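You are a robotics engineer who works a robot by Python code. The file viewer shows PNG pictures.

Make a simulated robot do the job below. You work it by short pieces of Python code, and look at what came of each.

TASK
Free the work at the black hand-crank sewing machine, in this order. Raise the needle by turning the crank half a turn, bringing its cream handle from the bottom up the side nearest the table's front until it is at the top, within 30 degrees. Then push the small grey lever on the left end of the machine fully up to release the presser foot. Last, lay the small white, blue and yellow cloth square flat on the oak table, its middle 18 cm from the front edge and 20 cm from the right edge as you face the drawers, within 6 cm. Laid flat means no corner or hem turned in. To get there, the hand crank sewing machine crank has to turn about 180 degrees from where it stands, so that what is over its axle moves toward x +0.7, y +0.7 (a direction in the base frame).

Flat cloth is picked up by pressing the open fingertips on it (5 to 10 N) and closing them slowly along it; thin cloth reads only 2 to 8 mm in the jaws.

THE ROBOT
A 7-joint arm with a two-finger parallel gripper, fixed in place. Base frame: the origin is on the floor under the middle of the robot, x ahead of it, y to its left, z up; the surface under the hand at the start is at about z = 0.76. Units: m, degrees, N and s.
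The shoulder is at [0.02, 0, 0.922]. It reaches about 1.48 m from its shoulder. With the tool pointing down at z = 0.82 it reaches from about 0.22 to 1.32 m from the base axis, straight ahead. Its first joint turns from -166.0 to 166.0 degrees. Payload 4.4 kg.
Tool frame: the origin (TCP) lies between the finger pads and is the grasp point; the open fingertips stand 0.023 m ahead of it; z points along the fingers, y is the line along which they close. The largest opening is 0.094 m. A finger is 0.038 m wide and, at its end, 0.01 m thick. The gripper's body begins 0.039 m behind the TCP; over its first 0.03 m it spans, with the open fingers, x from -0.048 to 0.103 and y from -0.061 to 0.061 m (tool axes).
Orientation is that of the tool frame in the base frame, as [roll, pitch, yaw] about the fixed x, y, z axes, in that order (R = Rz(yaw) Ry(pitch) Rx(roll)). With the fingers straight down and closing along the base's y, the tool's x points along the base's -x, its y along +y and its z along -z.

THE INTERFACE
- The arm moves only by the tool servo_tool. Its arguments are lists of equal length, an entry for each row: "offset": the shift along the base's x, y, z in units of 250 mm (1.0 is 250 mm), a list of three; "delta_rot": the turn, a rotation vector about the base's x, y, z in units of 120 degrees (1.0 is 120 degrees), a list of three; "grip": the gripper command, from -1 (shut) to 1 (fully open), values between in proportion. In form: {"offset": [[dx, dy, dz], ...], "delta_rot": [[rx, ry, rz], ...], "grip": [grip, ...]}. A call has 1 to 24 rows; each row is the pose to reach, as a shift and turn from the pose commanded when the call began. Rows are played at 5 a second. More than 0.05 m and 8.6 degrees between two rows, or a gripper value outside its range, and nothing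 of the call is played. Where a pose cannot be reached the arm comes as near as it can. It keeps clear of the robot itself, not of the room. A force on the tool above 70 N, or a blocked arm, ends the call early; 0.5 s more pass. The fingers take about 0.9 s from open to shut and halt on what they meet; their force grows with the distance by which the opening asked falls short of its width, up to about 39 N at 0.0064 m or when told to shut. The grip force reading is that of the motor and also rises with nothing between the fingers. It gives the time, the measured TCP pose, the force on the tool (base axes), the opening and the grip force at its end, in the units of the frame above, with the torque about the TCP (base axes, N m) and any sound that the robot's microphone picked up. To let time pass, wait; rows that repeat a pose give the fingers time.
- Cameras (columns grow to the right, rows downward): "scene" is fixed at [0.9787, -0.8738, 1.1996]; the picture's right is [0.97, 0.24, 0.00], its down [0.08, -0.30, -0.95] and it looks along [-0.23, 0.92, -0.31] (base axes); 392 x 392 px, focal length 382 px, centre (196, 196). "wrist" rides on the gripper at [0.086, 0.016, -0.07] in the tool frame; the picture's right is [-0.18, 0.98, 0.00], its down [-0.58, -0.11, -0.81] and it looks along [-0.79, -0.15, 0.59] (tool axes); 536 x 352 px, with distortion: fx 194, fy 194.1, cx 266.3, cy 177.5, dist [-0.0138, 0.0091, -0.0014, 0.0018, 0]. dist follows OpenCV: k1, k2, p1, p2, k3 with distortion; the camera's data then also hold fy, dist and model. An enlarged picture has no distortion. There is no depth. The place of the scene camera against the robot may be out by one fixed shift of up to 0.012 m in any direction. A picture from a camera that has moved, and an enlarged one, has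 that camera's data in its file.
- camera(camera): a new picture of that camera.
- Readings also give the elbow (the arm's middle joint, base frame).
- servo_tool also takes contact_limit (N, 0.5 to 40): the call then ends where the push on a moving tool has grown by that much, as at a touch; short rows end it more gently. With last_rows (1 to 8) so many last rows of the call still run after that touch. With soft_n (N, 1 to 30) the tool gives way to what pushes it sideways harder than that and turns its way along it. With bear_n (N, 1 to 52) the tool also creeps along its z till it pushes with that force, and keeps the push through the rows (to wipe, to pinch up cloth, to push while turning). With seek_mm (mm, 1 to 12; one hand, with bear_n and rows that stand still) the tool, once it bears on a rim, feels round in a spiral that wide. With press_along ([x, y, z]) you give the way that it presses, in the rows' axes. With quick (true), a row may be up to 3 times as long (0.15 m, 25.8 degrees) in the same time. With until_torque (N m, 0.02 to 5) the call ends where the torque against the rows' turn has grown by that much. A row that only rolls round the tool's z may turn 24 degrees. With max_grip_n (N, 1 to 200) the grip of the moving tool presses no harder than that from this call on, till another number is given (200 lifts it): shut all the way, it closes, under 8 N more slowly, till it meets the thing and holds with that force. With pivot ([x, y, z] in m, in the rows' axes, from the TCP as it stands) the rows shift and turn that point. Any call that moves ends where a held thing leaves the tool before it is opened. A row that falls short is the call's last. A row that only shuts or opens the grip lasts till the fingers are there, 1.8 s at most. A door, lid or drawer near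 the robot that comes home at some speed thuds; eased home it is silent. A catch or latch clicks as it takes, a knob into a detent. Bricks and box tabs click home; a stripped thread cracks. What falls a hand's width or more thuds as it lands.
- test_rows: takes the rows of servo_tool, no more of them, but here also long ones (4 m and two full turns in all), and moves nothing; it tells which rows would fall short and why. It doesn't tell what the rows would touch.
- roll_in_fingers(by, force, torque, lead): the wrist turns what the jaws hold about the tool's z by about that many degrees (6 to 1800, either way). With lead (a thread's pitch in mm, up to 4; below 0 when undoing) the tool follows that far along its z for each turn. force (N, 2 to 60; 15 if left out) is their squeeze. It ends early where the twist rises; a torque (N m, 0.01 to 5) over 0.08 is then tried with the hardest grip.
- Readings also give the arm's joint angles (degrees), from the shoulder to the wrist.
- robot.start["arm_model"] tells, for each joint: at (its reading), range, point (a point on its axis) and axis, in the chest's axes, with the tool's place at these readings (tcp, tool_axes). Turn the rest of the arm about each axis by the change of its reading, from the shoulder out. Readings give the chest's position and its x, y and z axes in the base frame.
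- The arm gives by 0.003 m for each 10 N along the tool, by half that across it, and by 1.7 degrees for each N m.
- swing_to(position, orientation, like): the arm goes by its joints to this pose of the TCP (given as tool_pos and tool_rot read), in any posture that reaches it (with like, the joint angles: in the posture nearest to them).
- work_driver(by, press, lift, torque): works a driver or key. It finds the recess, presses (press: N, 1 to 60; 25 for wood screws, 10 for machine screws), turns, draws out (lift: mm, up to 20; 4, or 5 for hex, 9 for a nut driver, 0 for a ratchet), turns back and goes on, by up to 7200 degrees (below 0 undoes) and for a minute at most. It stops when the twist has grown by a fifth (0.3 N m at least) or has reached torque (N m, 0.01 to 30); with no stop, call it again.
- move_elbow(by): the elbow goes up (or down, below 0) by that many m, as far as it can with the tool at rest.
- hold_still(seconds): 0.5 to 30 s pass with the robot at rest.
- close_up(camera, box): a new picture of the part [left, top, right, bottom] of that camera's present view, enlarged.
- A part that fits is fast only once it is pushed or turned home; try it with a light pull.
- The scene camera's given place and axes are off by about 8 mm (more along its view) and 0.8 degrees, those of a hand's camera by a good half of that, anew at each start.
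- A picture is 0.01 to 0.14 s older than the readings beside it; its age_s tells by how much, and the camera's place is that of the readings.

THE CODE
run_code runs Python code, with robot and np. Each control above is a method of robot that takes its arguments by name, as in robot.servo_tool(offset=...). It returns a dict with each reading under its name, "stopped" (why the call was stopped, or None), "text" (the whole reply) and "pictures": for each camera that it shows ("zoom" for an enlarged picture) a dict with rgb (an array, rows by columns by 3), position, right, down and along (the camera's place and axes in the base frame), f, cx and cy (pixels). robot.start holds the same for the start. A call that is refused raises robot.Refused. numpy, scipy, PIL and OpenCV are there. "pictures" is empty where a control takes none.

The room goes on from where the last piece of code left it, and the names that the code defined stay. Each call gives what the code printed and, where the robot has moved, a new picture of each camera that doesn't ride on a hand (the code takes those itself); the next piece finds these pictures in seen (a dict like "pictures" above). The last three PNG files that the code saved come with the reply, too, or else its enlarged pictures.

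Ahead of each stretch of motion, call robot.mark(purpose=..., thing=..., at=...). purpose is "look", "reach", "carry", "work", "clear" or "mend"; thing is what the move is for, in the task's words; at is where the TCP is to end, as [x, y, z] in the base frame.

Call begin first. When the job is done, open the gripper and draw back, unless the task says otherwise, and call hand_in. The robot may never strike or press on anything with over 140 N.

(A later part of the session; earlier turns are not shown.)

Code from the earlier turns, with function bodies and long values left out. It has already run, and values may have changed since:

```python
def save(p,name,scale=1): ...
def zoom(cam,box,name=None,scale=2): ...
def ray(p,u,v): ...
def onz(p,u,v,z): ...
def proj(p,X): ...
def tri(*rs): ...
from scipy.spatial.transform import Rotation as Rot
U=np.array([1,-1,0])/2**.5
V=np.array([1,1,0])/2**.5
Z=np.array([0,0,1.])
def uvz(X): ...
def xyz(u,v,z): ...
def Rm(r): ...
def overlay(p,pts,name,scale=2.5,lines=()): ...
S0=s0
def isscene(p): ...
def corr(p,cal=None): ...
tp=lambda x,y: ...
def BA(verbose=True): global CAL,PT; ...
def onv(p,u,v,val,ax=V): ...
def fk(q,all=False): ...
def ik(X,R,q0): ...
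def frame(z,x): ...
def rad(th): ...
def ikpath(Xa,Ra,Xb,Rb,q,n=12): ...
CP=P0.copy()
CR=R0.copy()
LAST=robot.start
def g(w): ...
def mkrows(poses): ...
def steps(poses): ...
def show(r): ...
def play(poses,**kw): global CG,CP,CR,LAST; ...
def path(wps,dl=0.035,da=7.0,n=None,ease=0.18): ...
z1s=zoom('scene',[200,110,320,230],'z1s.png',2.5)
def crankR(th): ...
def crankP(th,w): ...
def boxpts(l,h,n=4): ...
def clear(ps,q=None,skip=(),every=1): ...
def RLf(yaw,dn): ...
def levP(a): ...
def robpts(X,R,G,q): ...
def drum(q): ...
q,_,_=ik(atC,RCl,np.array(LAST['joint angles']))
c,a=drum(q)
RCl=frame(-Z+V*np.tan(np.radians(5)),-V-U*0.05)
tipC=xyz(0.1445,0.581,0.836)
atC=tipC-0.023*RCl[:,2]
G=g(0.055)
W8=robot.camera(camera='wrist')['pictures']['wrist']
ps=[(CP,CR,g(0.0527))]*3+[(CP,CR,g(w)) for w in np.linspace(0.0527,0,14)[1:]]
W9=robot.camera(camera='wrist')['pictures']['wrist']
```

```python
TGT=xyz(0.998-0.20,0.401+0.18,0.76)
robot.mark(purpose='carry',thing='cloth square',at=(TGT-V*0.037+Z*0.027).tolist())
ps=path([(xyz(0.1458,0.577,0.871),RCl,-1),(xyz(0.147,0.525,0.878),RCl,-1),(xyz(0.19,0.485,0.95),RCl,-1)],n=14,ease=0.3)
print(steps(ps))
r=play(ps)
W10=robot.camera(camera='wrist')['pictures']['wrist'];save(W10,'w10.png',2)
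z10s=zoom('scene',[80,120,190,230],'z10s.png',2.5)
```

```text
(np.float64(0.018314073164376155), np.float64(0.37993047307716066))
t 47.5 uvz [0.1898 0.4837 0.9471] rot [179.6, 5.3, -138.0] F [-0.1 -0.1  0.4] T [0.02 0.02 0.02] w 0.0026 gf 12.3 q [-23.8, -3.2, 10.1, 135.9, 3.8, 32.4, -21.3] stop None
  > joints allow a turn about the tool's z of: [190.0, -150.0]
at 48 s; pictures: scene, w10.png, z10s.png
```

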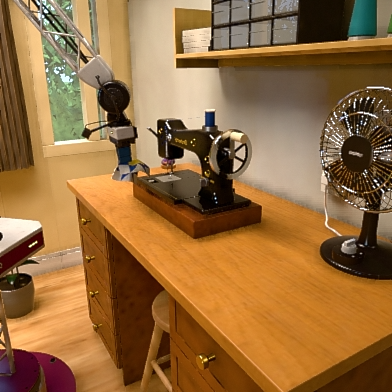

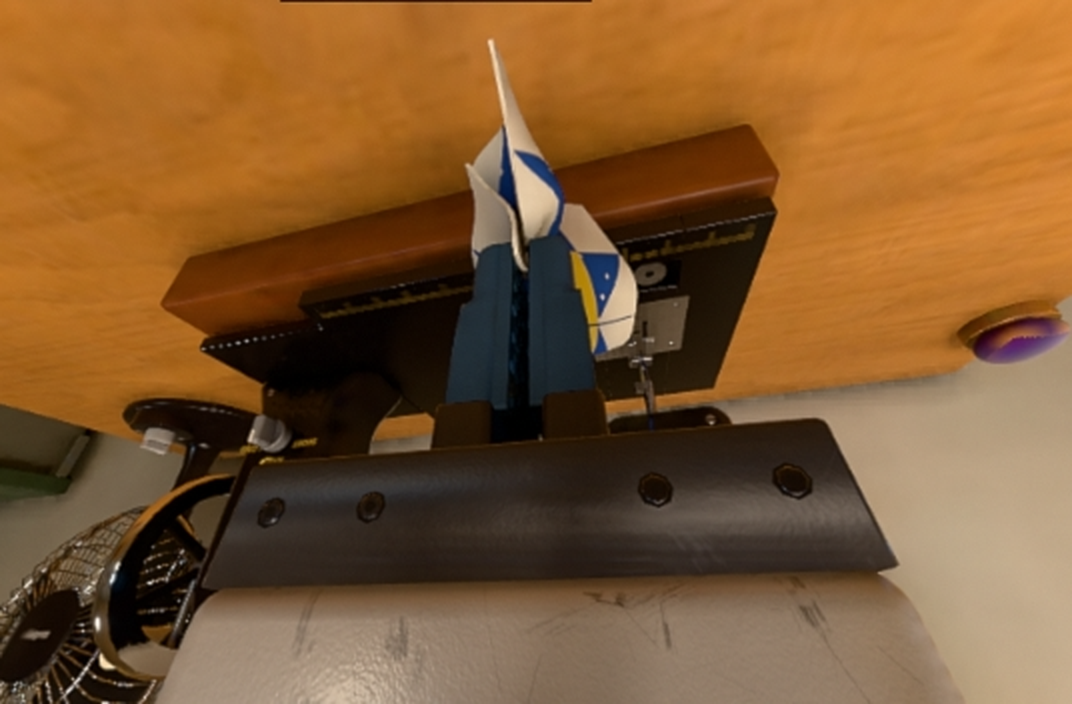

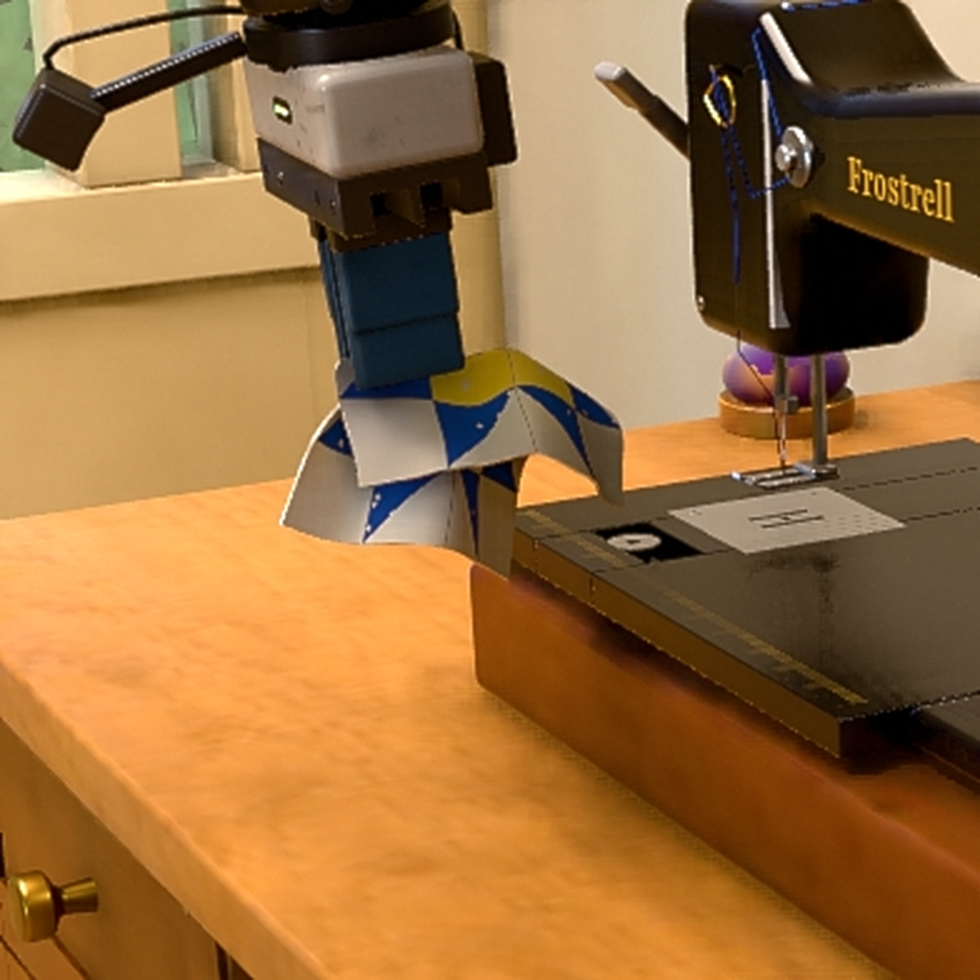

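```python
Pn=np.array(LAST['tool_pos'])
for n,(a,b) in dict(FL=((491,41),(281,524)),FR=((467,164),(359,486)),BL=((565,204),(509,575))).items():
    X,e=tri(ray(corr(W10),a[0]/2,a[1]/2),ray(corr(z10s),b[0]/2.5,b[1]/2.5)); print(n,uvz(X-Pn),e)
RP=frame(-Z+V*np.tan(np.radians(5)),-V)
ps=path([(xyz(0.55,0.49,0.945),RP,-1),(xyz(0.775,0.555,0.885),RP,-1)],n=24,ease=0.25)
print(steps(ps)); clear(ps,every=4)
r=play(ps)
W11=robot.camera(camera='wrist')['pictures']['wrist']
z11=zoom('wrist',[150,0,400,200],'z11.png',2)
c=proj(S0,CP-Z*0.05+V*0.02); print(c)
z11s=zoom('scene',[int(c[0]-60),int(c[1]-55),int(c[0]+60),int(c[1]+65)],'z11s.png',2.5)
```

```text
FL [-0.0005 -0.046  -0.0711] [0.00021386169936870951, 0.00021386169936864956]
FR [ 0.0147 -0.0224 -0.0575] [0.00024606987423507996, 0.0002460698742350597]
BL [-0.0097  0.0391 -0.1065] [0.0016174639388932461, 0.0016174639388933083]
(np.float64(0.0340729086356982), np.float64(0.26680989066938304))
0 [0.193 0.485 0.95 ] [-24.  -3.  10. 136.   3.  33. -21.] 0.0 [(0.092, 'side', 'takeup'), (0.104, 'side', 'head')]
4 [0.262 0.485 0.95 ] [-16.  -1.  10. 133.   4.  34. -30.] 0.0 [(0.095, 'side', 'takeup'), (0.105, 'side', 'arm')]
8 [0.394 0.487 0.948] [ -5.   5.   9. 126.   5.  36. -43.] 0.0 [(0.069, 'side', 'pillar'), (0.09, 'wrist', 'pillar')]
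12 [0.525 0.489 0.946] [  3.  12.   8. 118.   6.  39. -52.] 0.0 [(0.067, 'side', 'wheel'), (0.071, 'side', 'pillar')]
16 [0.652 0.508 0.928] [  8.  21.   7. 107.   6.  42. -57.] 0.0 [(0.112, 'body', 'wheel'), (0.122, 'wrist', 'wheel')]
20 [0.752 0.546 0.894] [ 10.  30.   6.  97.   6.  44. -59.] 0.0 [(0.109, 'f1', 'table'), (0.109, 'f2', 'table')]
23 [0.775 0.555 0.885] [ 10.  33.   5.  94.   6.  45. -59.] 0.0 [(0.1, 'f1', 'table'), (0.1, 'f2', 'table')]
t 54.0 uvz [0.775  0.5541 0.8806] rot [179.7, 5.2, -135.2] F [-0.6  0.6  0.6] T [-0.02  0.01 -0.04] w 0.0026 gf 12.5 q [10.5, 31.2, 8.7, 92.3, 6.3, 45.3, -59.5] stop None
  > joints allow a turn about the tool's z of: [230.0, -110.0]
[270.9632 255.4848]
at 55 s; pictures: scene, z11.png, z11s.png
```

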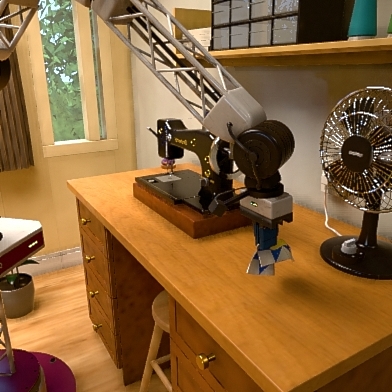

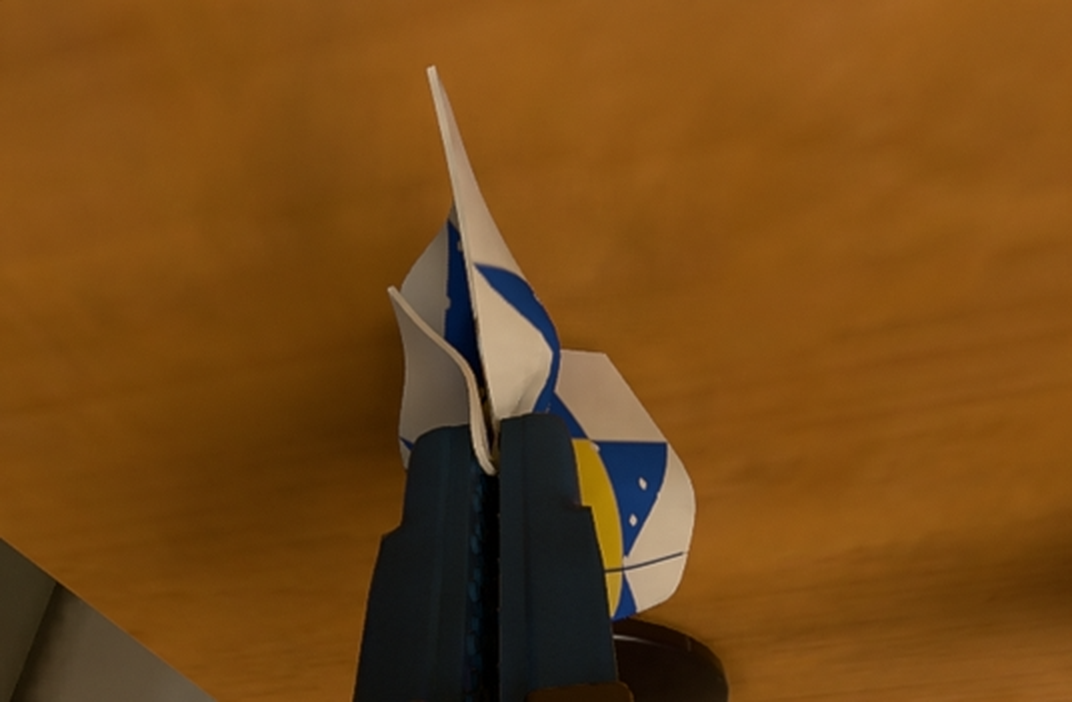

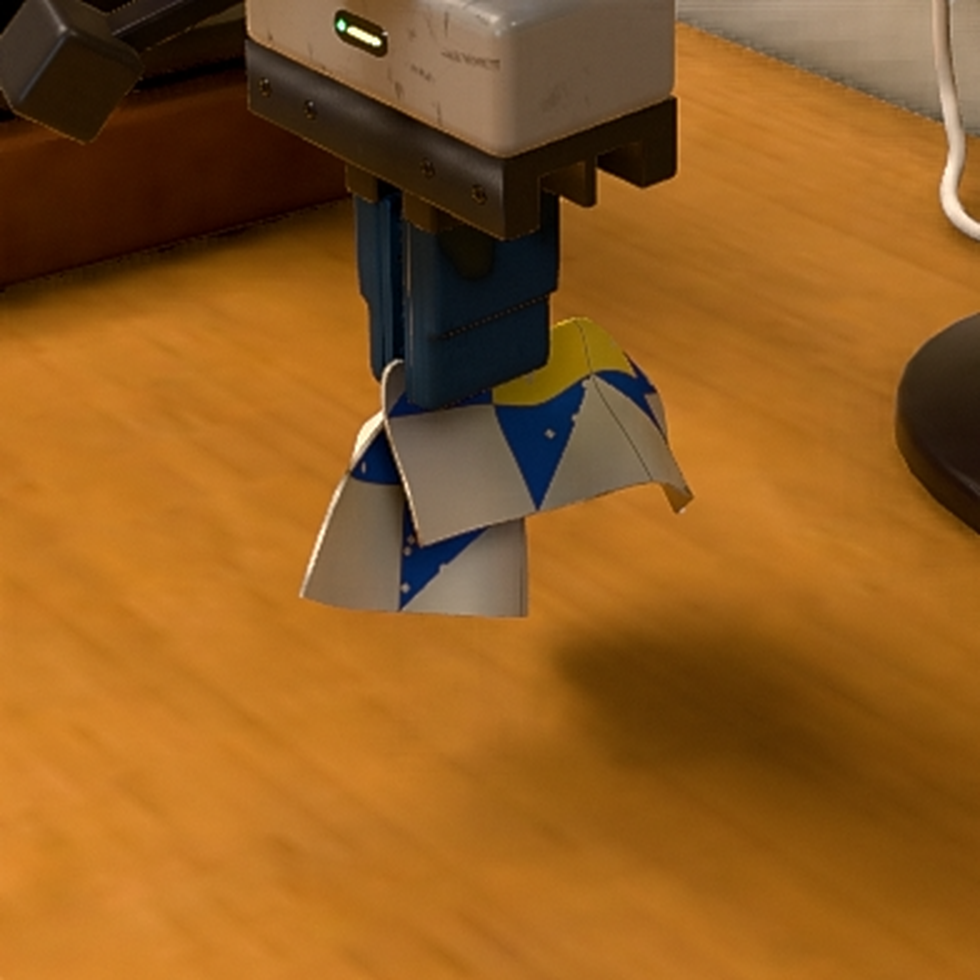

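```python
CPm=np.array(LAST['tool_pos']); print(uvz(CP-CPm))
ps=path([(xyz(0.785,0.553,0.867),RP,-1),(xyz(0.838,0.532,0.827),RP,-1)],n=11,ease=0.2)
r=play(ps)
z12=zoom('wrist',[130,0,430,210],'z12.png',2)
c=proj(S0,CP-Z*0.04+V*0.02)
z12s=zoom('scene',[int(c[0]-60),int(c[1]-55),int(c[0]+60),int(c[1]+65)],'z12s.png',2.5)
```

```text
[0.     0.0009 0.0044]
t 57.3 uvz [0.8391 0.53   0.8243] rot [179.7, 5.3, -135.2] F [-0.1 -0.   0.2] T [-0.04 -0.   -0.01] w 0.0026 gf 12.3 q [13.7, 36.5, 9.4, 87.5, 6.7, 44.2, -63.1] stop None
  > joints allow a turn about the tool's z of: [230.0, -100.0]
at 58 s; pictures: scene, z12.png, z12s.png
```

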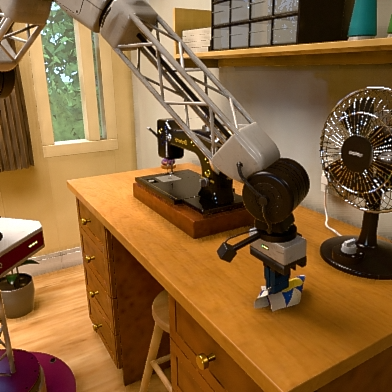

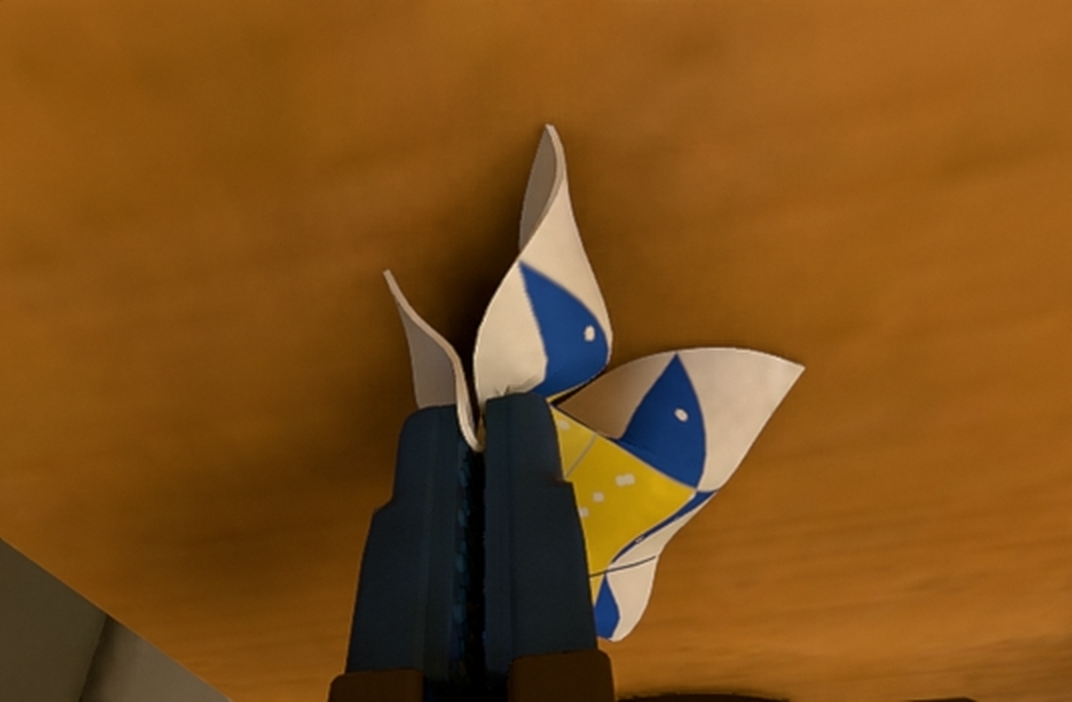

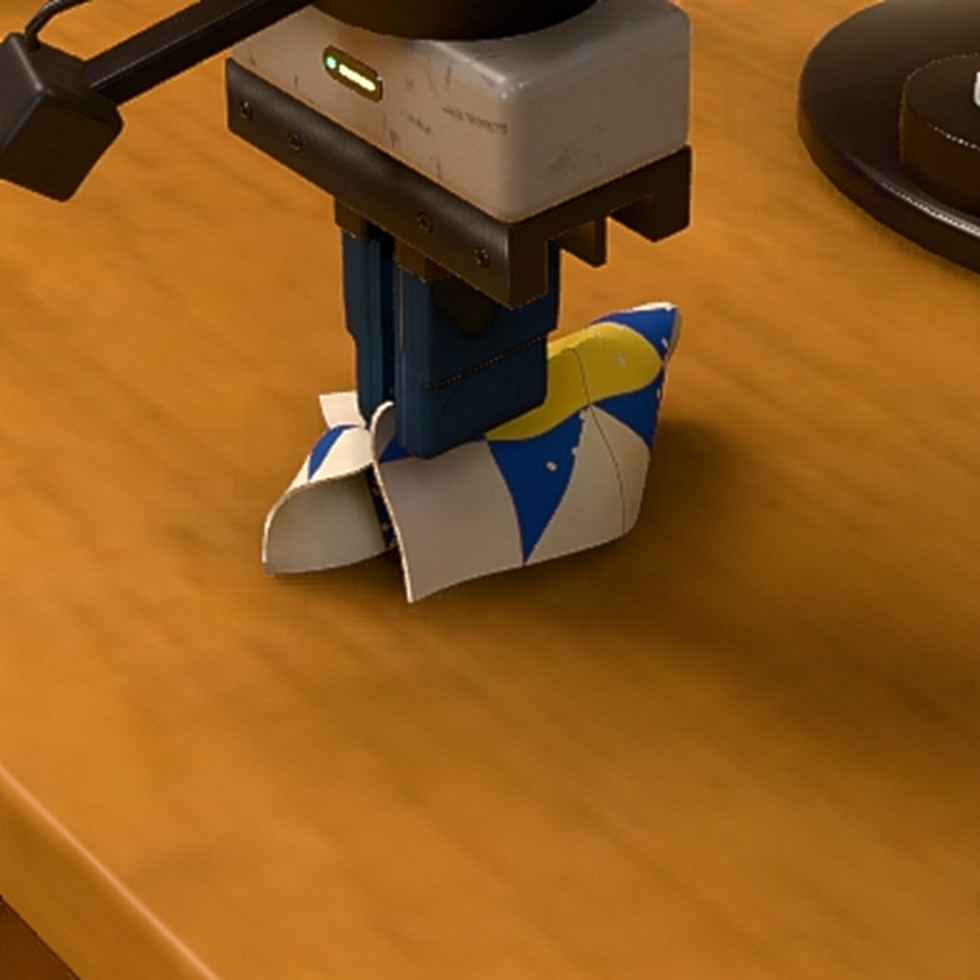

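```python
Pn=np.array(LAST['tool_pos'])
for n,(a,b) in dict(FL=((550,126),(267,573)),FR=((388,271),(410,602)),BL=((803,368),(320,396)),Lq=((521,252),(388,548)),Fq=((521,262),(309,482)),rearapex=((620,640),(675,305)),Rq=((417,405),(525,565))).items():
    X,e=tri(ray(corr(z12),a[0]/2,a[1]/2),ray(corr(z12s),b[0]/2.5,b[1]/2.5)); print(n,uvz(X-Pn)[:2],round(X[2]-0.76,4),np.round(e[0],4))
for n,b in dict(Rq=(525,565),Rmid=(625,535),R3=(640,518),Lq=(388,548)).items():
    print(n,[uvz(onz(corr(z12s),b[0]/2.5,b[1]/2.5,z)-Pn)[:2] for z in (0.761,0.77)])
print('Lmid',uvz(onz(corr(z12),555/2,403/2,0.761)-Pn),'L3q',uvz(onz(corr(z12),678/2,352/2,0.761)-Pn))
c=proj(S0,CP-Z*0.04+V*0.015)
z12t=zoom('scene',[int(c[0]-35),int(c[1]-35),int(c[0]+35),int(c[1]+35)],'z12t.png',2.5)
```

```text
FL [-0.0187 -0.0371] 0.0034 0.0002
FR [ 0.0131 -0.0222] 0.0092 0.0002
BL [-0.0689  0.0206] 0.0054 0.0001
Lq [-0.0097 -0.0131] 0.0043 0.0041
Fq [-0.0118 -0.0319] 0.0299 0.0002
rearapex [-0.0241  0.0967] 0.0303 0.0002
Rq [0.0167 0.0091] 0.0098 0.0002
Rq [array([0.0076, 0.0184]), array([0.017 , 0.0087])]
Rmid [array([0.0111, 0.0471]), array([0.0204, 0.0368])]
R3 [array([0.0079, 0.0553]), array([0.0172, 0.0448])]
Lq [array([-0.0143, -0.0044]), array([-0.0045, -0.0136])]
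Lmid [-0.0135  0.0233 -0.0633] L3q [-0.0421  0.0143 -0.0633]
at 58 s; pictures: z12t.png
```

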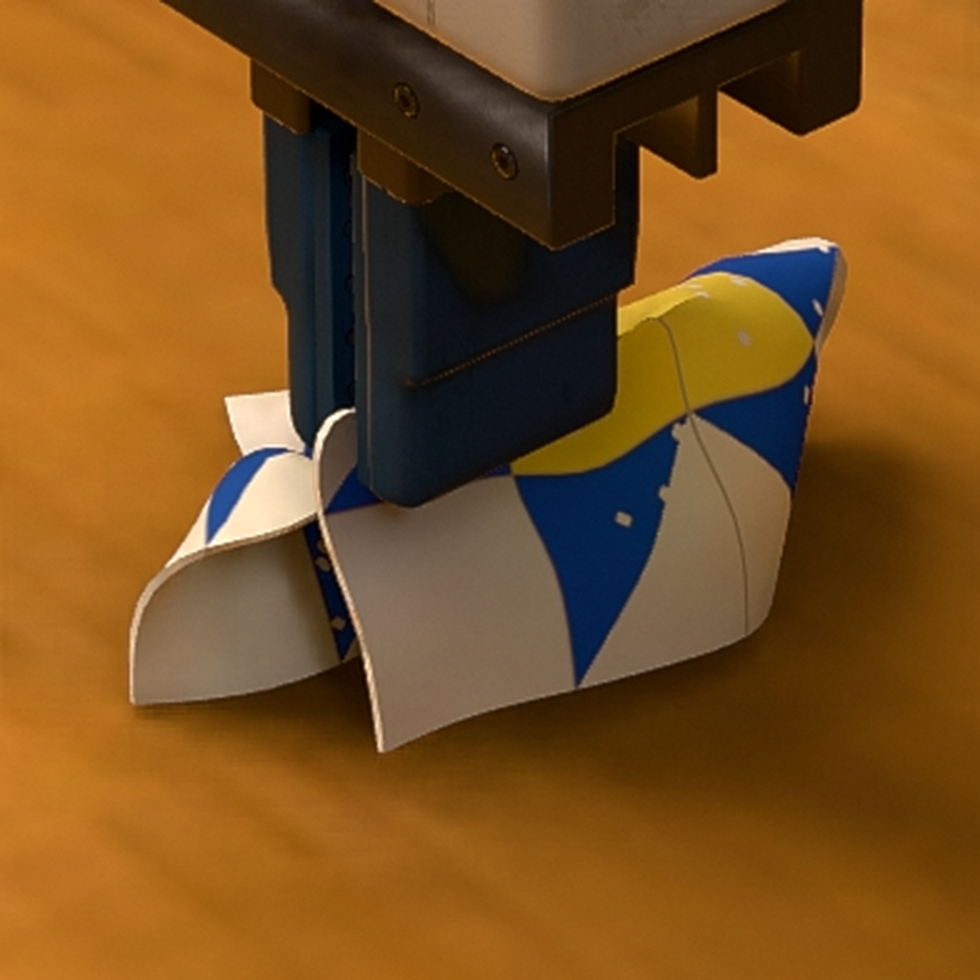

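```python
piv=CP+V*0.015
ps=[]
for s in (0.06,0.18,0.33,0.5,0.67,0.82,0.94,1):
    Q=Rot.from_rotvec(Z*np.radians(32*s)).as_matrix()
    ps.append((piv+Q@(CP-piv)-Z*0.003*s,Q@RP,-1))
r=play(ps)
def lookc(n):
    a=zoom('wrist',[110,0,450,220],f'z{n}.png',2)
    c=proj(S0,np.r_[CP[:2],0.78]+V*0.02)
    b=zoom('scene',[int(c[0]-50),int(c[1]-50),int(c[0]+50),int(c[1]+50)],f'z{n}s.png',2.5)
    return a,b
z13,z13s=lookc(13)
```

```text
t 59.6 uvz [0.8465 0.534  0.8202] rot [179.7, 5.3, -102.9] F [-0.4 -0.7 -0.5] T [ 0.04 -0.03 -0.02] w 0.0026 gf 12.7 q [14.0, 37.8, 9.6, 85.1, 7.1, 48.1, -95.7] stop None
  > joints allow a turn about the tool's z of: [260.0, -70.0]
at 60 s; pictures: scene, z13.png, z13s.png
```

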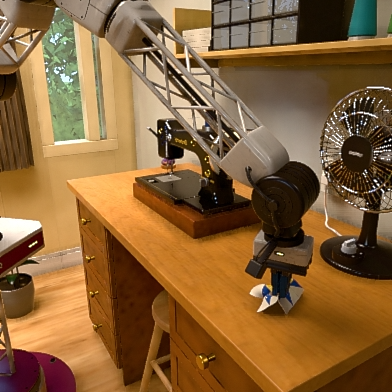

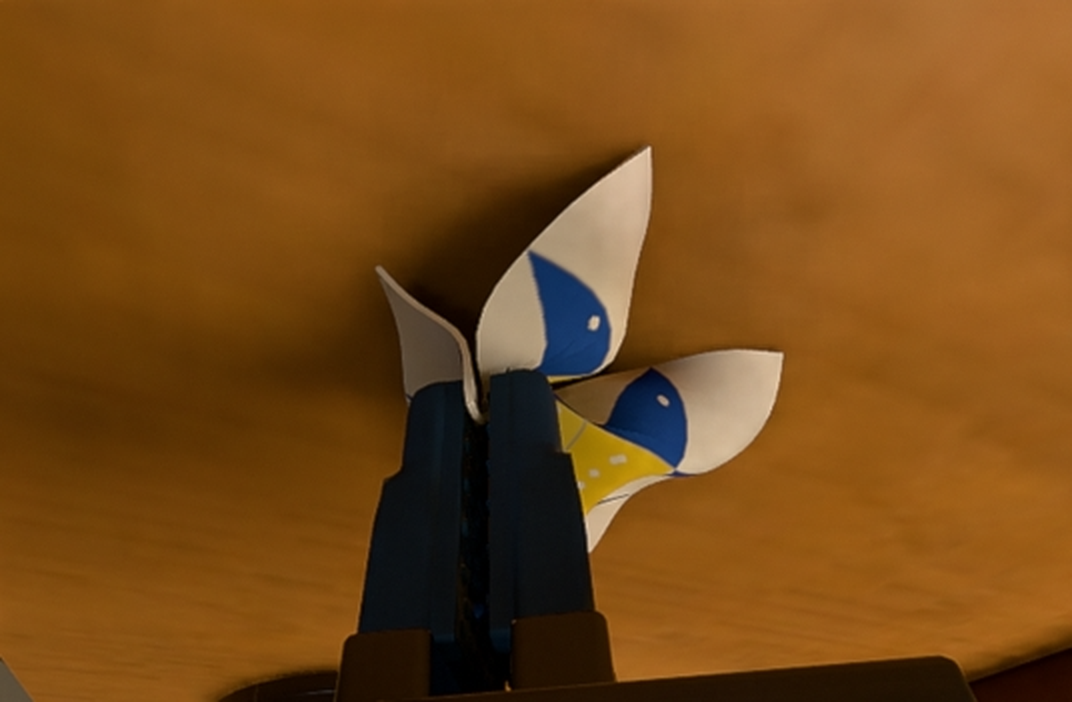

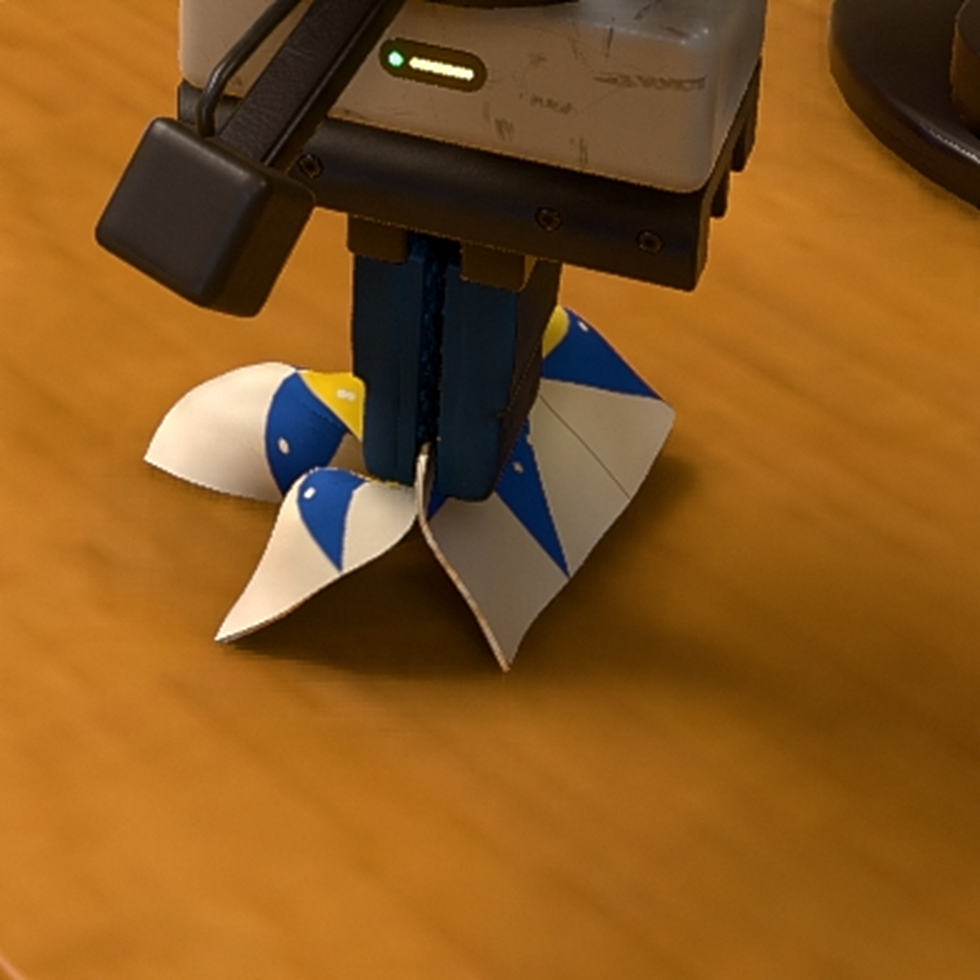

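```python
Ur=np.cos(np.radians(32))*U+np.sin(np.radians(32))*V; Vr=np.cross(Z,Ur)
ps=path([(CP-Ur*0.003-Z*0.006,CR,-1),(CP-Ur*0.02-Z*0.015,CR,-1)],n=6,ease=0.2)
r=play(ps)
z14,z14s=lookc(14)
```

```text
t 61.3 uvz [0.8287 0.523  0.8039] rot [179.7, 5.3, -103.0] F [0.4 0.1 0.1] T [ 0.04  0.02 -0.03] w 0.0026 gf 12.2 q [14.0, 36.7, 10.8, 87.3, 7.4, 45.9, -96.1] stop None
  > joints allow a turn about the tool's z of: [260.0, -70.0]
at 61 s; pictures: scene, z14.png, z14s.png
```

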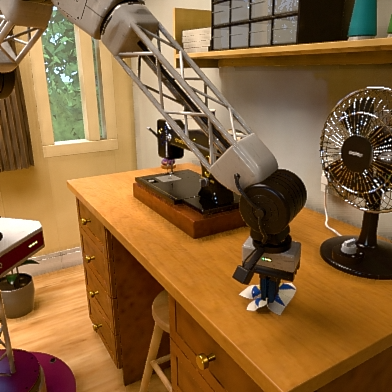

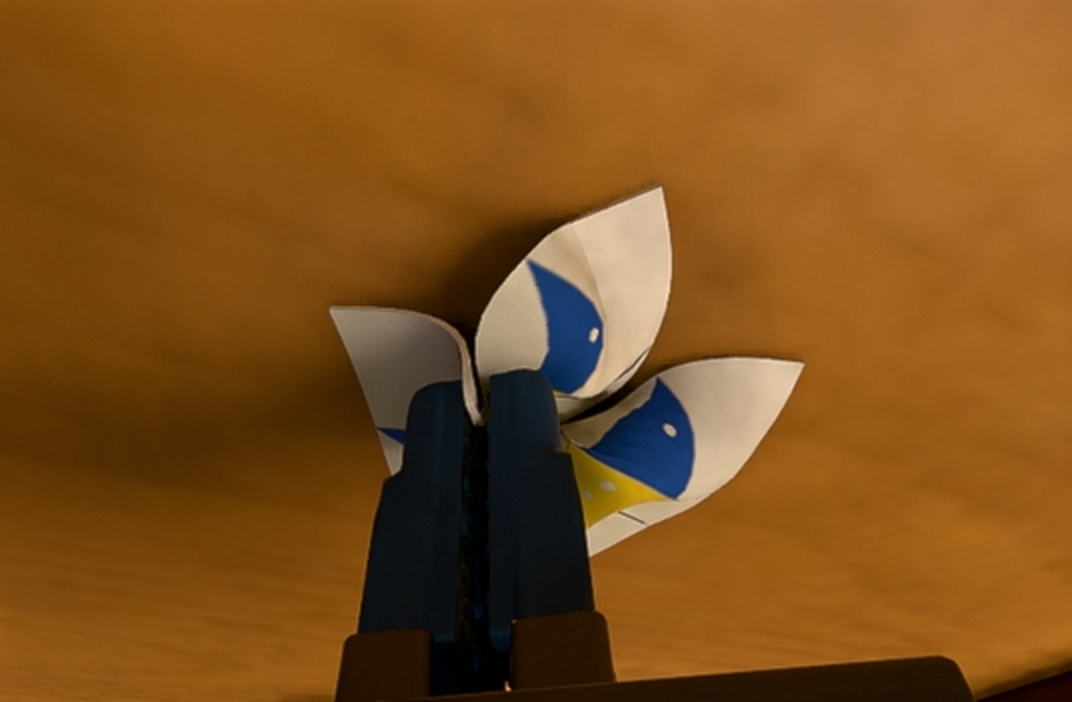

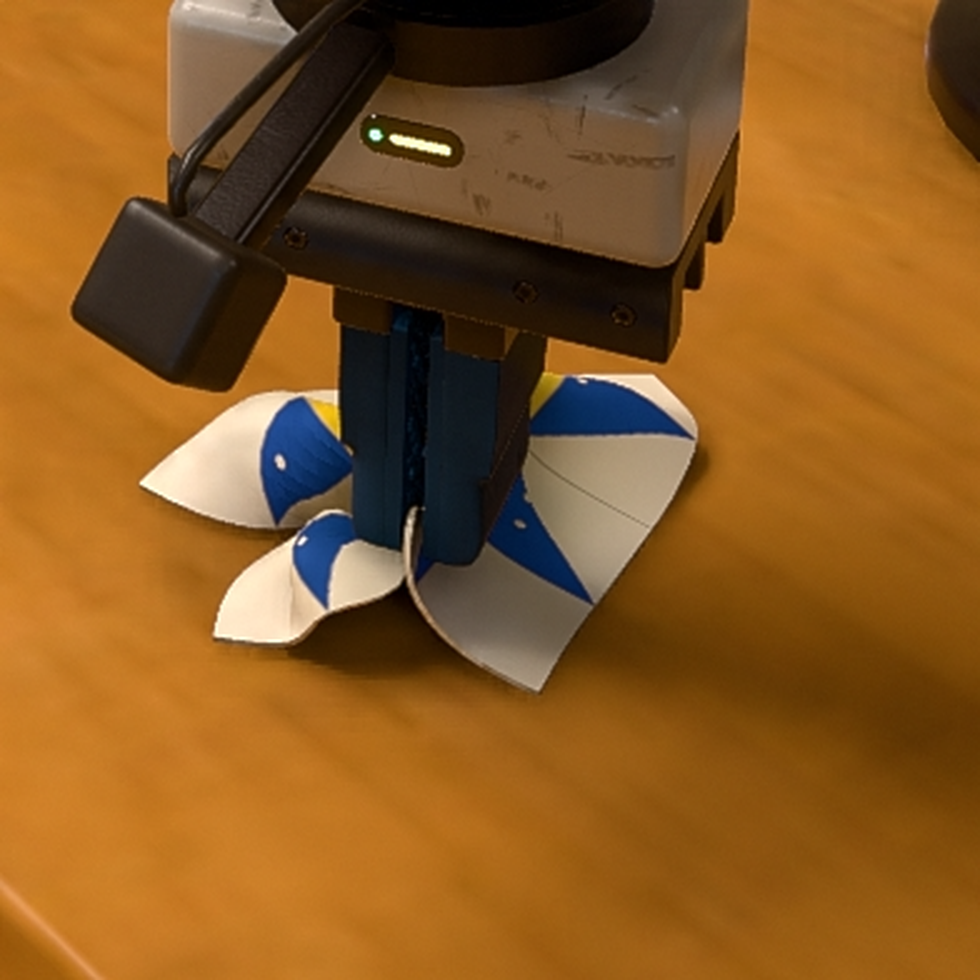

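```python
C={n:uvz(onz(corr(z14s),b[0]/2.5,b[1]/2.5,0.762)) for n,b in dict(FR=(541,690),BR=(654,376),BL=(140,485),FL=(214,638)).items()}
print(C, np.mean(list(C.values()),0), uvz(TGT))
e=C['BR']-C['FR'];e/=np.linalg.norm(e); print((C['BR']+C['FR'])/2+0.065*np.array([-e[1],e[0],0]))
```

```text
{'FR': array([0.8609, 0.5197, 0.762 ]), 'BR': array([0.7904, 0.6173, 0.762 ]), 'BL': array([0.7661, 0.4972, 0.762 ]), 'FL': array([0.8159, 0.4775, 0.762 ])} [0.8083 0.5279 0.762 ] [0.798 0.581 0.76 ]
[0.773  0.5305 0.762 ]
at 61 s; pictures: none, as the robot has not moved
```

```python
end=CP+V*0.042+U*0.016
robot.mark(purpose='carry',thing='cloth square',at=end.tolist())
r=play(path([(end,CR,-1)],n=9,ease=0.25))
z15,z15s=lookc(15)
```

```text
t 63.4 uvz [0.8446 0.5655 0.8049] rot [179.7, 5.3, -103.0] F [ 0.7 -0.4  1.6] T [-0.01  0.    0.  ] w 0.0026 gf 12.3 q [12.4, 39.5, 9.8, 83.0, 7.1, 48.1, -94.1] stop None
  > joints allow a turn about the tool's z of: [260.0, -70.0]
at 63 s; pictures: scene, z15.png, z15s.png
```

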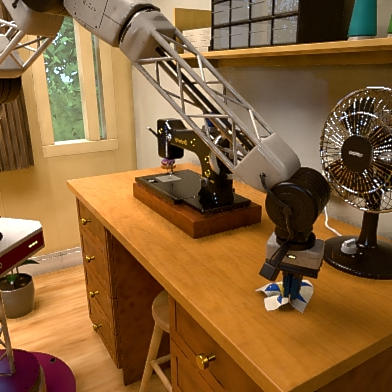

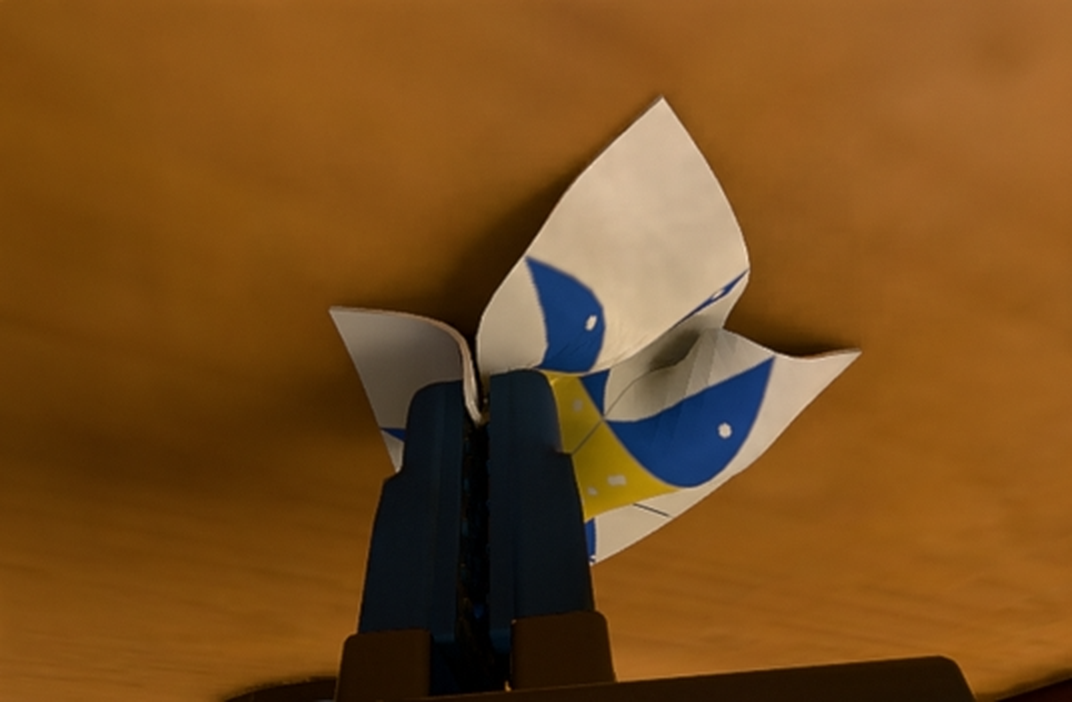

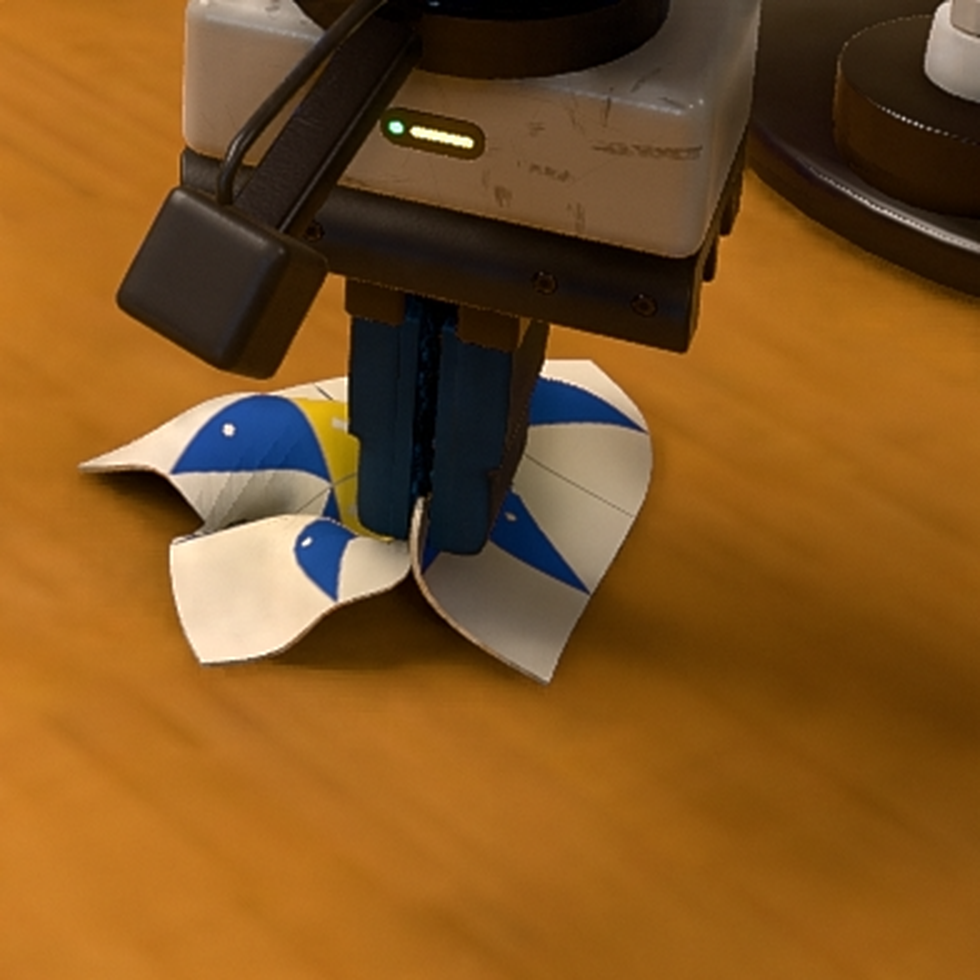

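```python
end=CP+Z*0.035
robot.mark(purpose='clear',thing='cloth square',at=end.tolist())
ps=[(CP,CR,g(0.015)),(CP,CR,g(0.03)),(CP+Z*0.002,CR,g(0.045)),(CP+Z*0.009,CR,g(0.06)),(CP+Z*0.02,CR,g(0.075)),(CP+Z*0.03,CR,g(0.09)),(end,CR,1)]
r=play(ps)
z16,z16s=lookc(16)
```

```text
t 65.6 uvz [0.8446 0.5639 0.8401] rot [179.7, 5.3, -103.0] F [ 0.4 -0.6  1.2] T [ 0.02 -0.02  0.06] w 0.0939 gf 0.0 q [12.4, 38.0, 9.2, 83.0, 6.9, 50.2, -93.7] stop None
  > joints allow a turn about the tool's z of: [260.0, -70.0]
at 66 s; pictures: scene, z16.png, z16s.png
```

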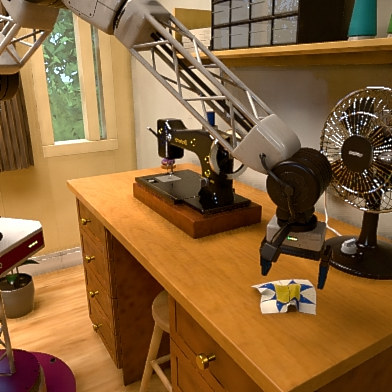

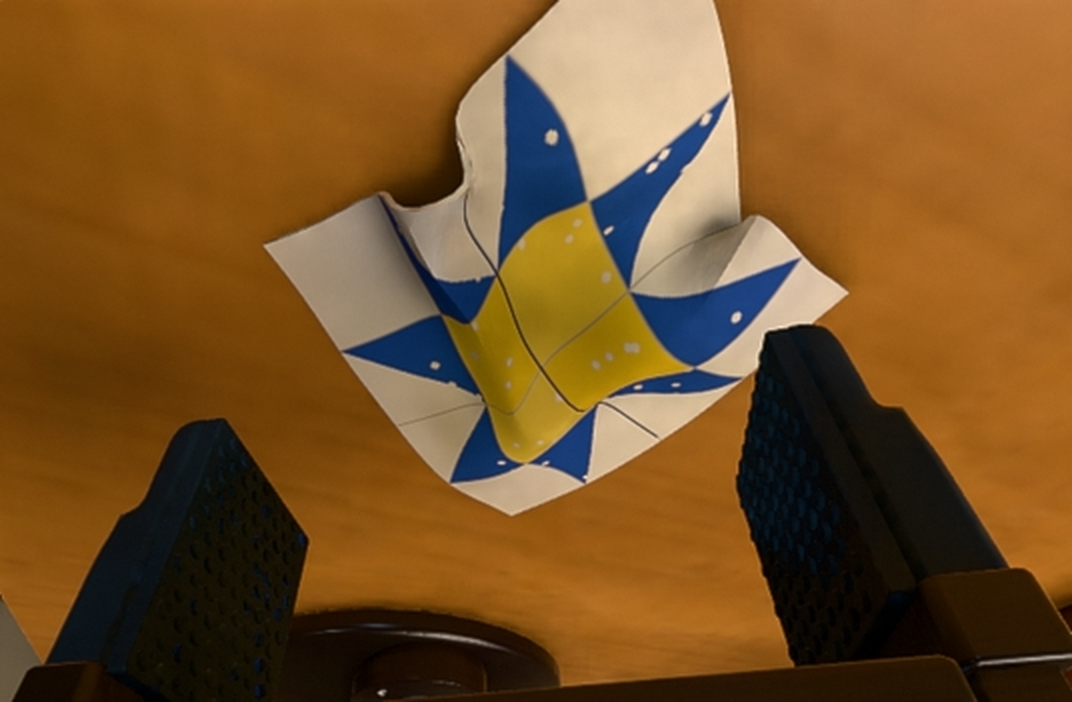

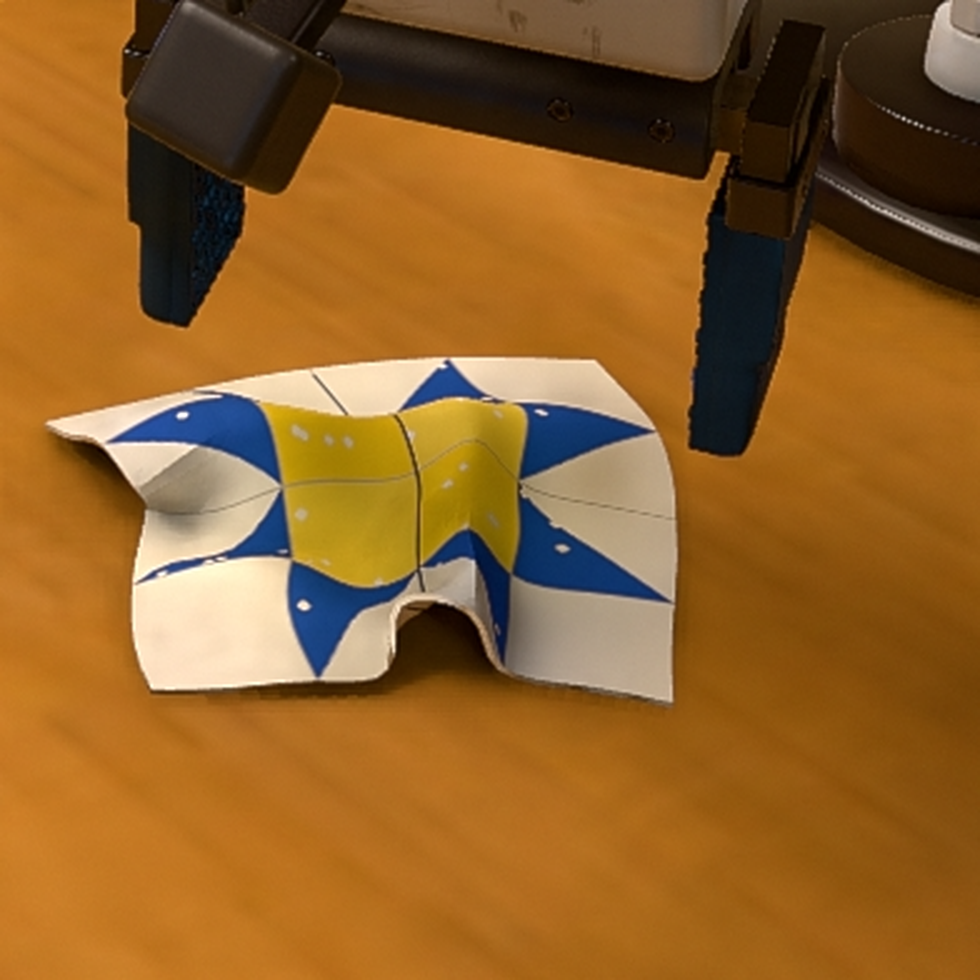

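```python
Gp=dict(FR=((264,245),(672,701)),BR=((512,516),(597,360)),BL=((848,293),(46,425)),F1=((508,54),(319,678)),F3=((381,194),(503,668)),F2=((467,180),(423,595)),
 L1=((731,92),(135,583)),L3=((801,259),(106,443)),R1=((342,352),(672,601)),R2=((399,426),(675,519)),R3=((450,483),(655,432)),B2=((660,438),(313,372)),B3=((586,483),(448,359)),
 mid=((540,371),(418,474)),y11=((588,202),(290,560)),y31=((441,316),(513,574)),y13=((694,367),(260,402)),y33=((524,463),(524,406)),ridge=((510,413),(475,438)))
GP={}
for n,(a,b) in Gp.items():
    X,e=tri(ray(corr(z16),a[0]/2,a[1]/2),ray(corr(z16s),b[0]/2.5,b[1]/2.5)); GP[n]=X; print(n,uvz(X),np.round(e[0],4))
GP['FL']=onz(corr(z16s),150/2.5,690/2.5,0.762);print(uvz(GP['FL']))
for a,b in (('FL','FR'),('FR','BR'),('BR','BL'),('BL','FL'),('FL','BR'),('FR','BL'),('L1','R1')): print(a,b,np.linalg.norm(GP[a]-GP[b]).round(4))
import time; time.sleep(2)
z17,z17s=lookc(17)
```

```text
FR [0.8956 0.5733 0.7647] 0.0006
BR [0.8015 0.6525 0.7644] 0.0011
BL [0.7599 0.5347 0.7647] 0.0008
F1 [0.8584 0.52   0.7674] 0.0
F3 [0.8738 0.5516 0.7671] 0.0004
F2 [0.8617 0.5385 0.7803] 0.0027
L1 [0.8181 0.5099 0.7683] 0.0007
L3 [0.7886 0.5265 0.7785] 0.0008
R1 [0.8744 0.5962 0.7659] 0.0007
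R2 [0.8532 0.6202 0.7642] 0.001
R3 [0.8304 0.639  0.7663] 0.0009
B2 [0.7792 0.5905 0.7705] 0.0003
B3 [0.7875 0.6215 0.7676] 0.0009
mid [0.8272 0.5745 0.7766] 0.0
y11 [0.8358 0.5333 0.7757] 0.0005
y31 [0.8538 0.5744 0.7682] 0.0004
y13 [0.7985 0.5555 0.7847] 0.0017
y33 [0.8128 0.6177 0.7698] 0.0015
ridge [0.8318 0.5845 0.7839] 0.0004
[0.839  0.4956 0.762 ]
FL FR 0.0962
FR BR 0.1231
BR BL 0.1249
BL FL 0.0883
FL BR 0.1614
FR BL 0.1411
L1 R1 0.103
at 66 s; pictures: z17.png, z17s.png
```

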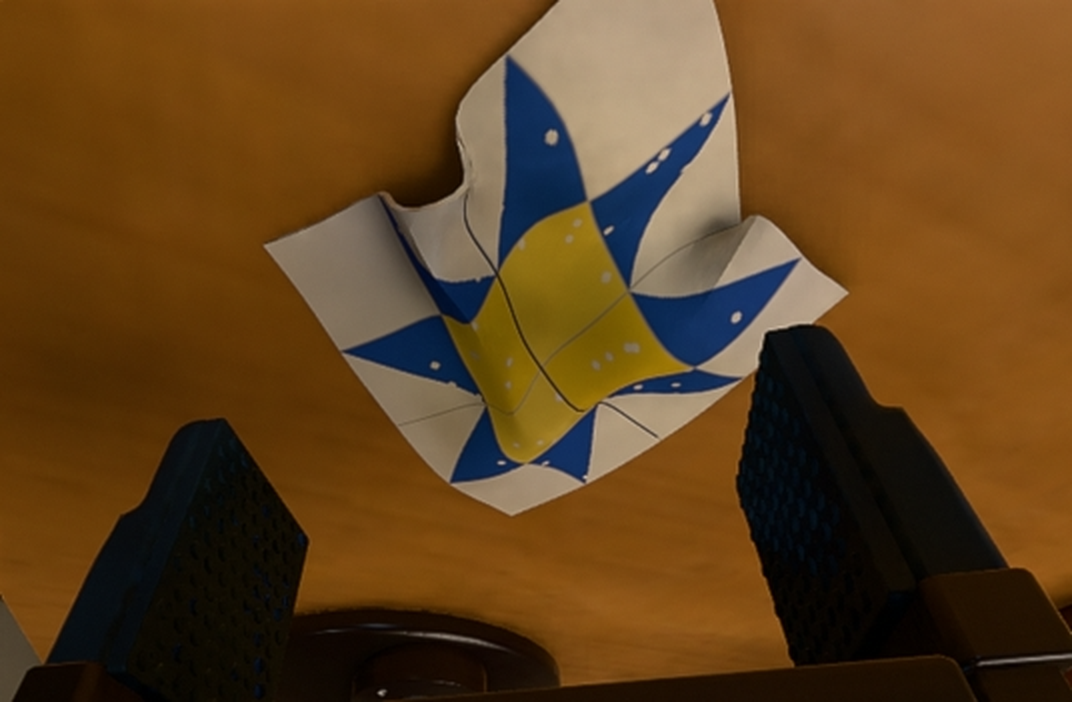

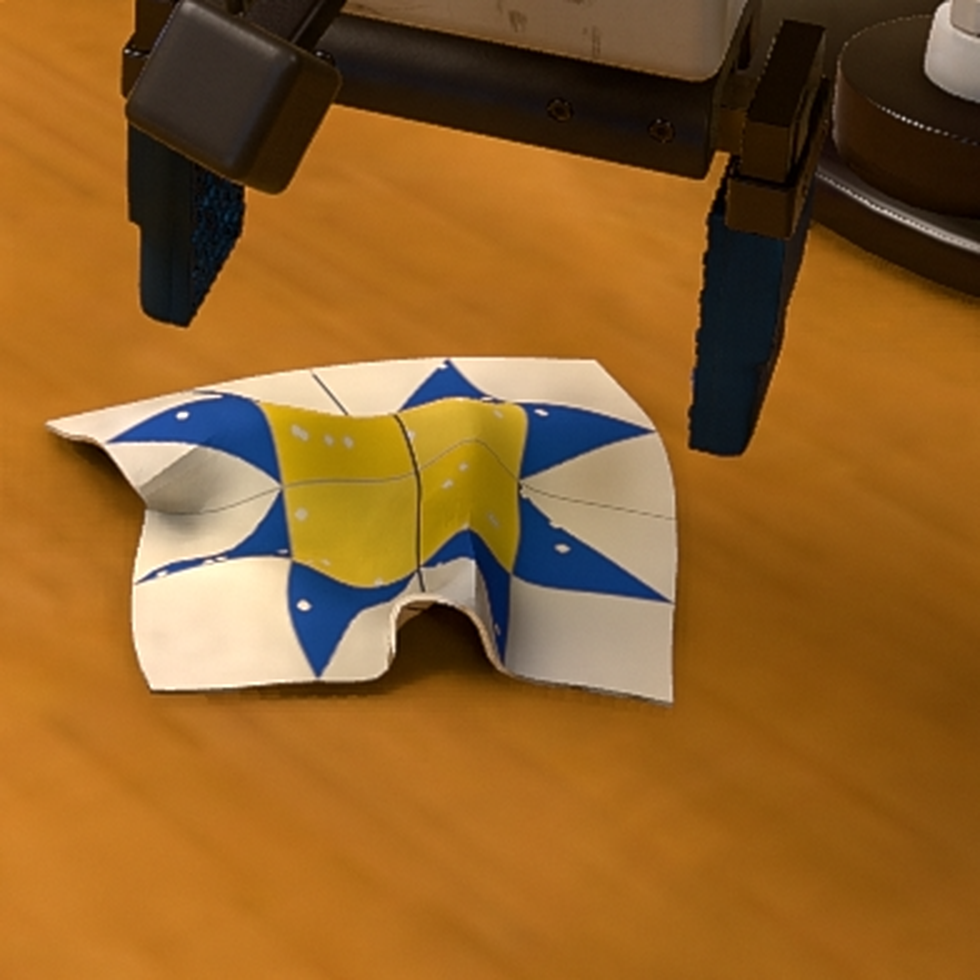

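```python
def Rv(a):
    a=np.radians(a); return frame(-Z,np.sin(a)*U-np.cos(a)*V)
R1_=Rv(52); c1=xyz(0.857,0.5505,0.787); G=g(0.039)
robot.mark(purpose='work',thing='cloth square',at=c1.tolist())
r=play(path([(c1+Z*0.026,R1_,G),(c1+Z*0.012,R1_,G)],n=7,ease=0.2))
r=play([(c1+Z*d,R1_,G) for d in np.arange(0.009,-0.0081,-0.002)],contact_limit=3.5)
z18,z18s=lookc(18)
```

```text
t 67.5 uvz [0.8562 0.5514 0.7947] rot [179.8, 0.2, -82.8] F [-0.2  0.6  0.3] T [ 0.03 -0.03  0.01] w 0.0395 gf 0.0 q [12.6, 42.7, 4.8, 85.7, 0.3, 47.0, -110.0] stop None
  > joints allow a turn about the tool's z of: [280.0, -60.0]
t 69.4 uvz [0.8586 0.5506 0.7852] rot [179.9, 0.2, -82.8] F [ 0.1 -0.6  1.8] T [ 0.01  0.02 -0.02] w 0.0395 gf 0.0 q [12.6, 43.1, 5.1, 85.6, 0.3, 46.5, -110.0] stop stopped in row 7: the force on the tool changed by as much as was asked; the commanded pose now lies on the row's line, as far along as the tool got
  > joints allow a turn about the tool's z of: [280.0, -60.0]
  > stopped in row 7: the force on the tool changed by as much as was asked; the commanded pose now lies on the row's line, as far along as the tool got
at 69 s; pictures: scene, z18.png, z18s.png
```

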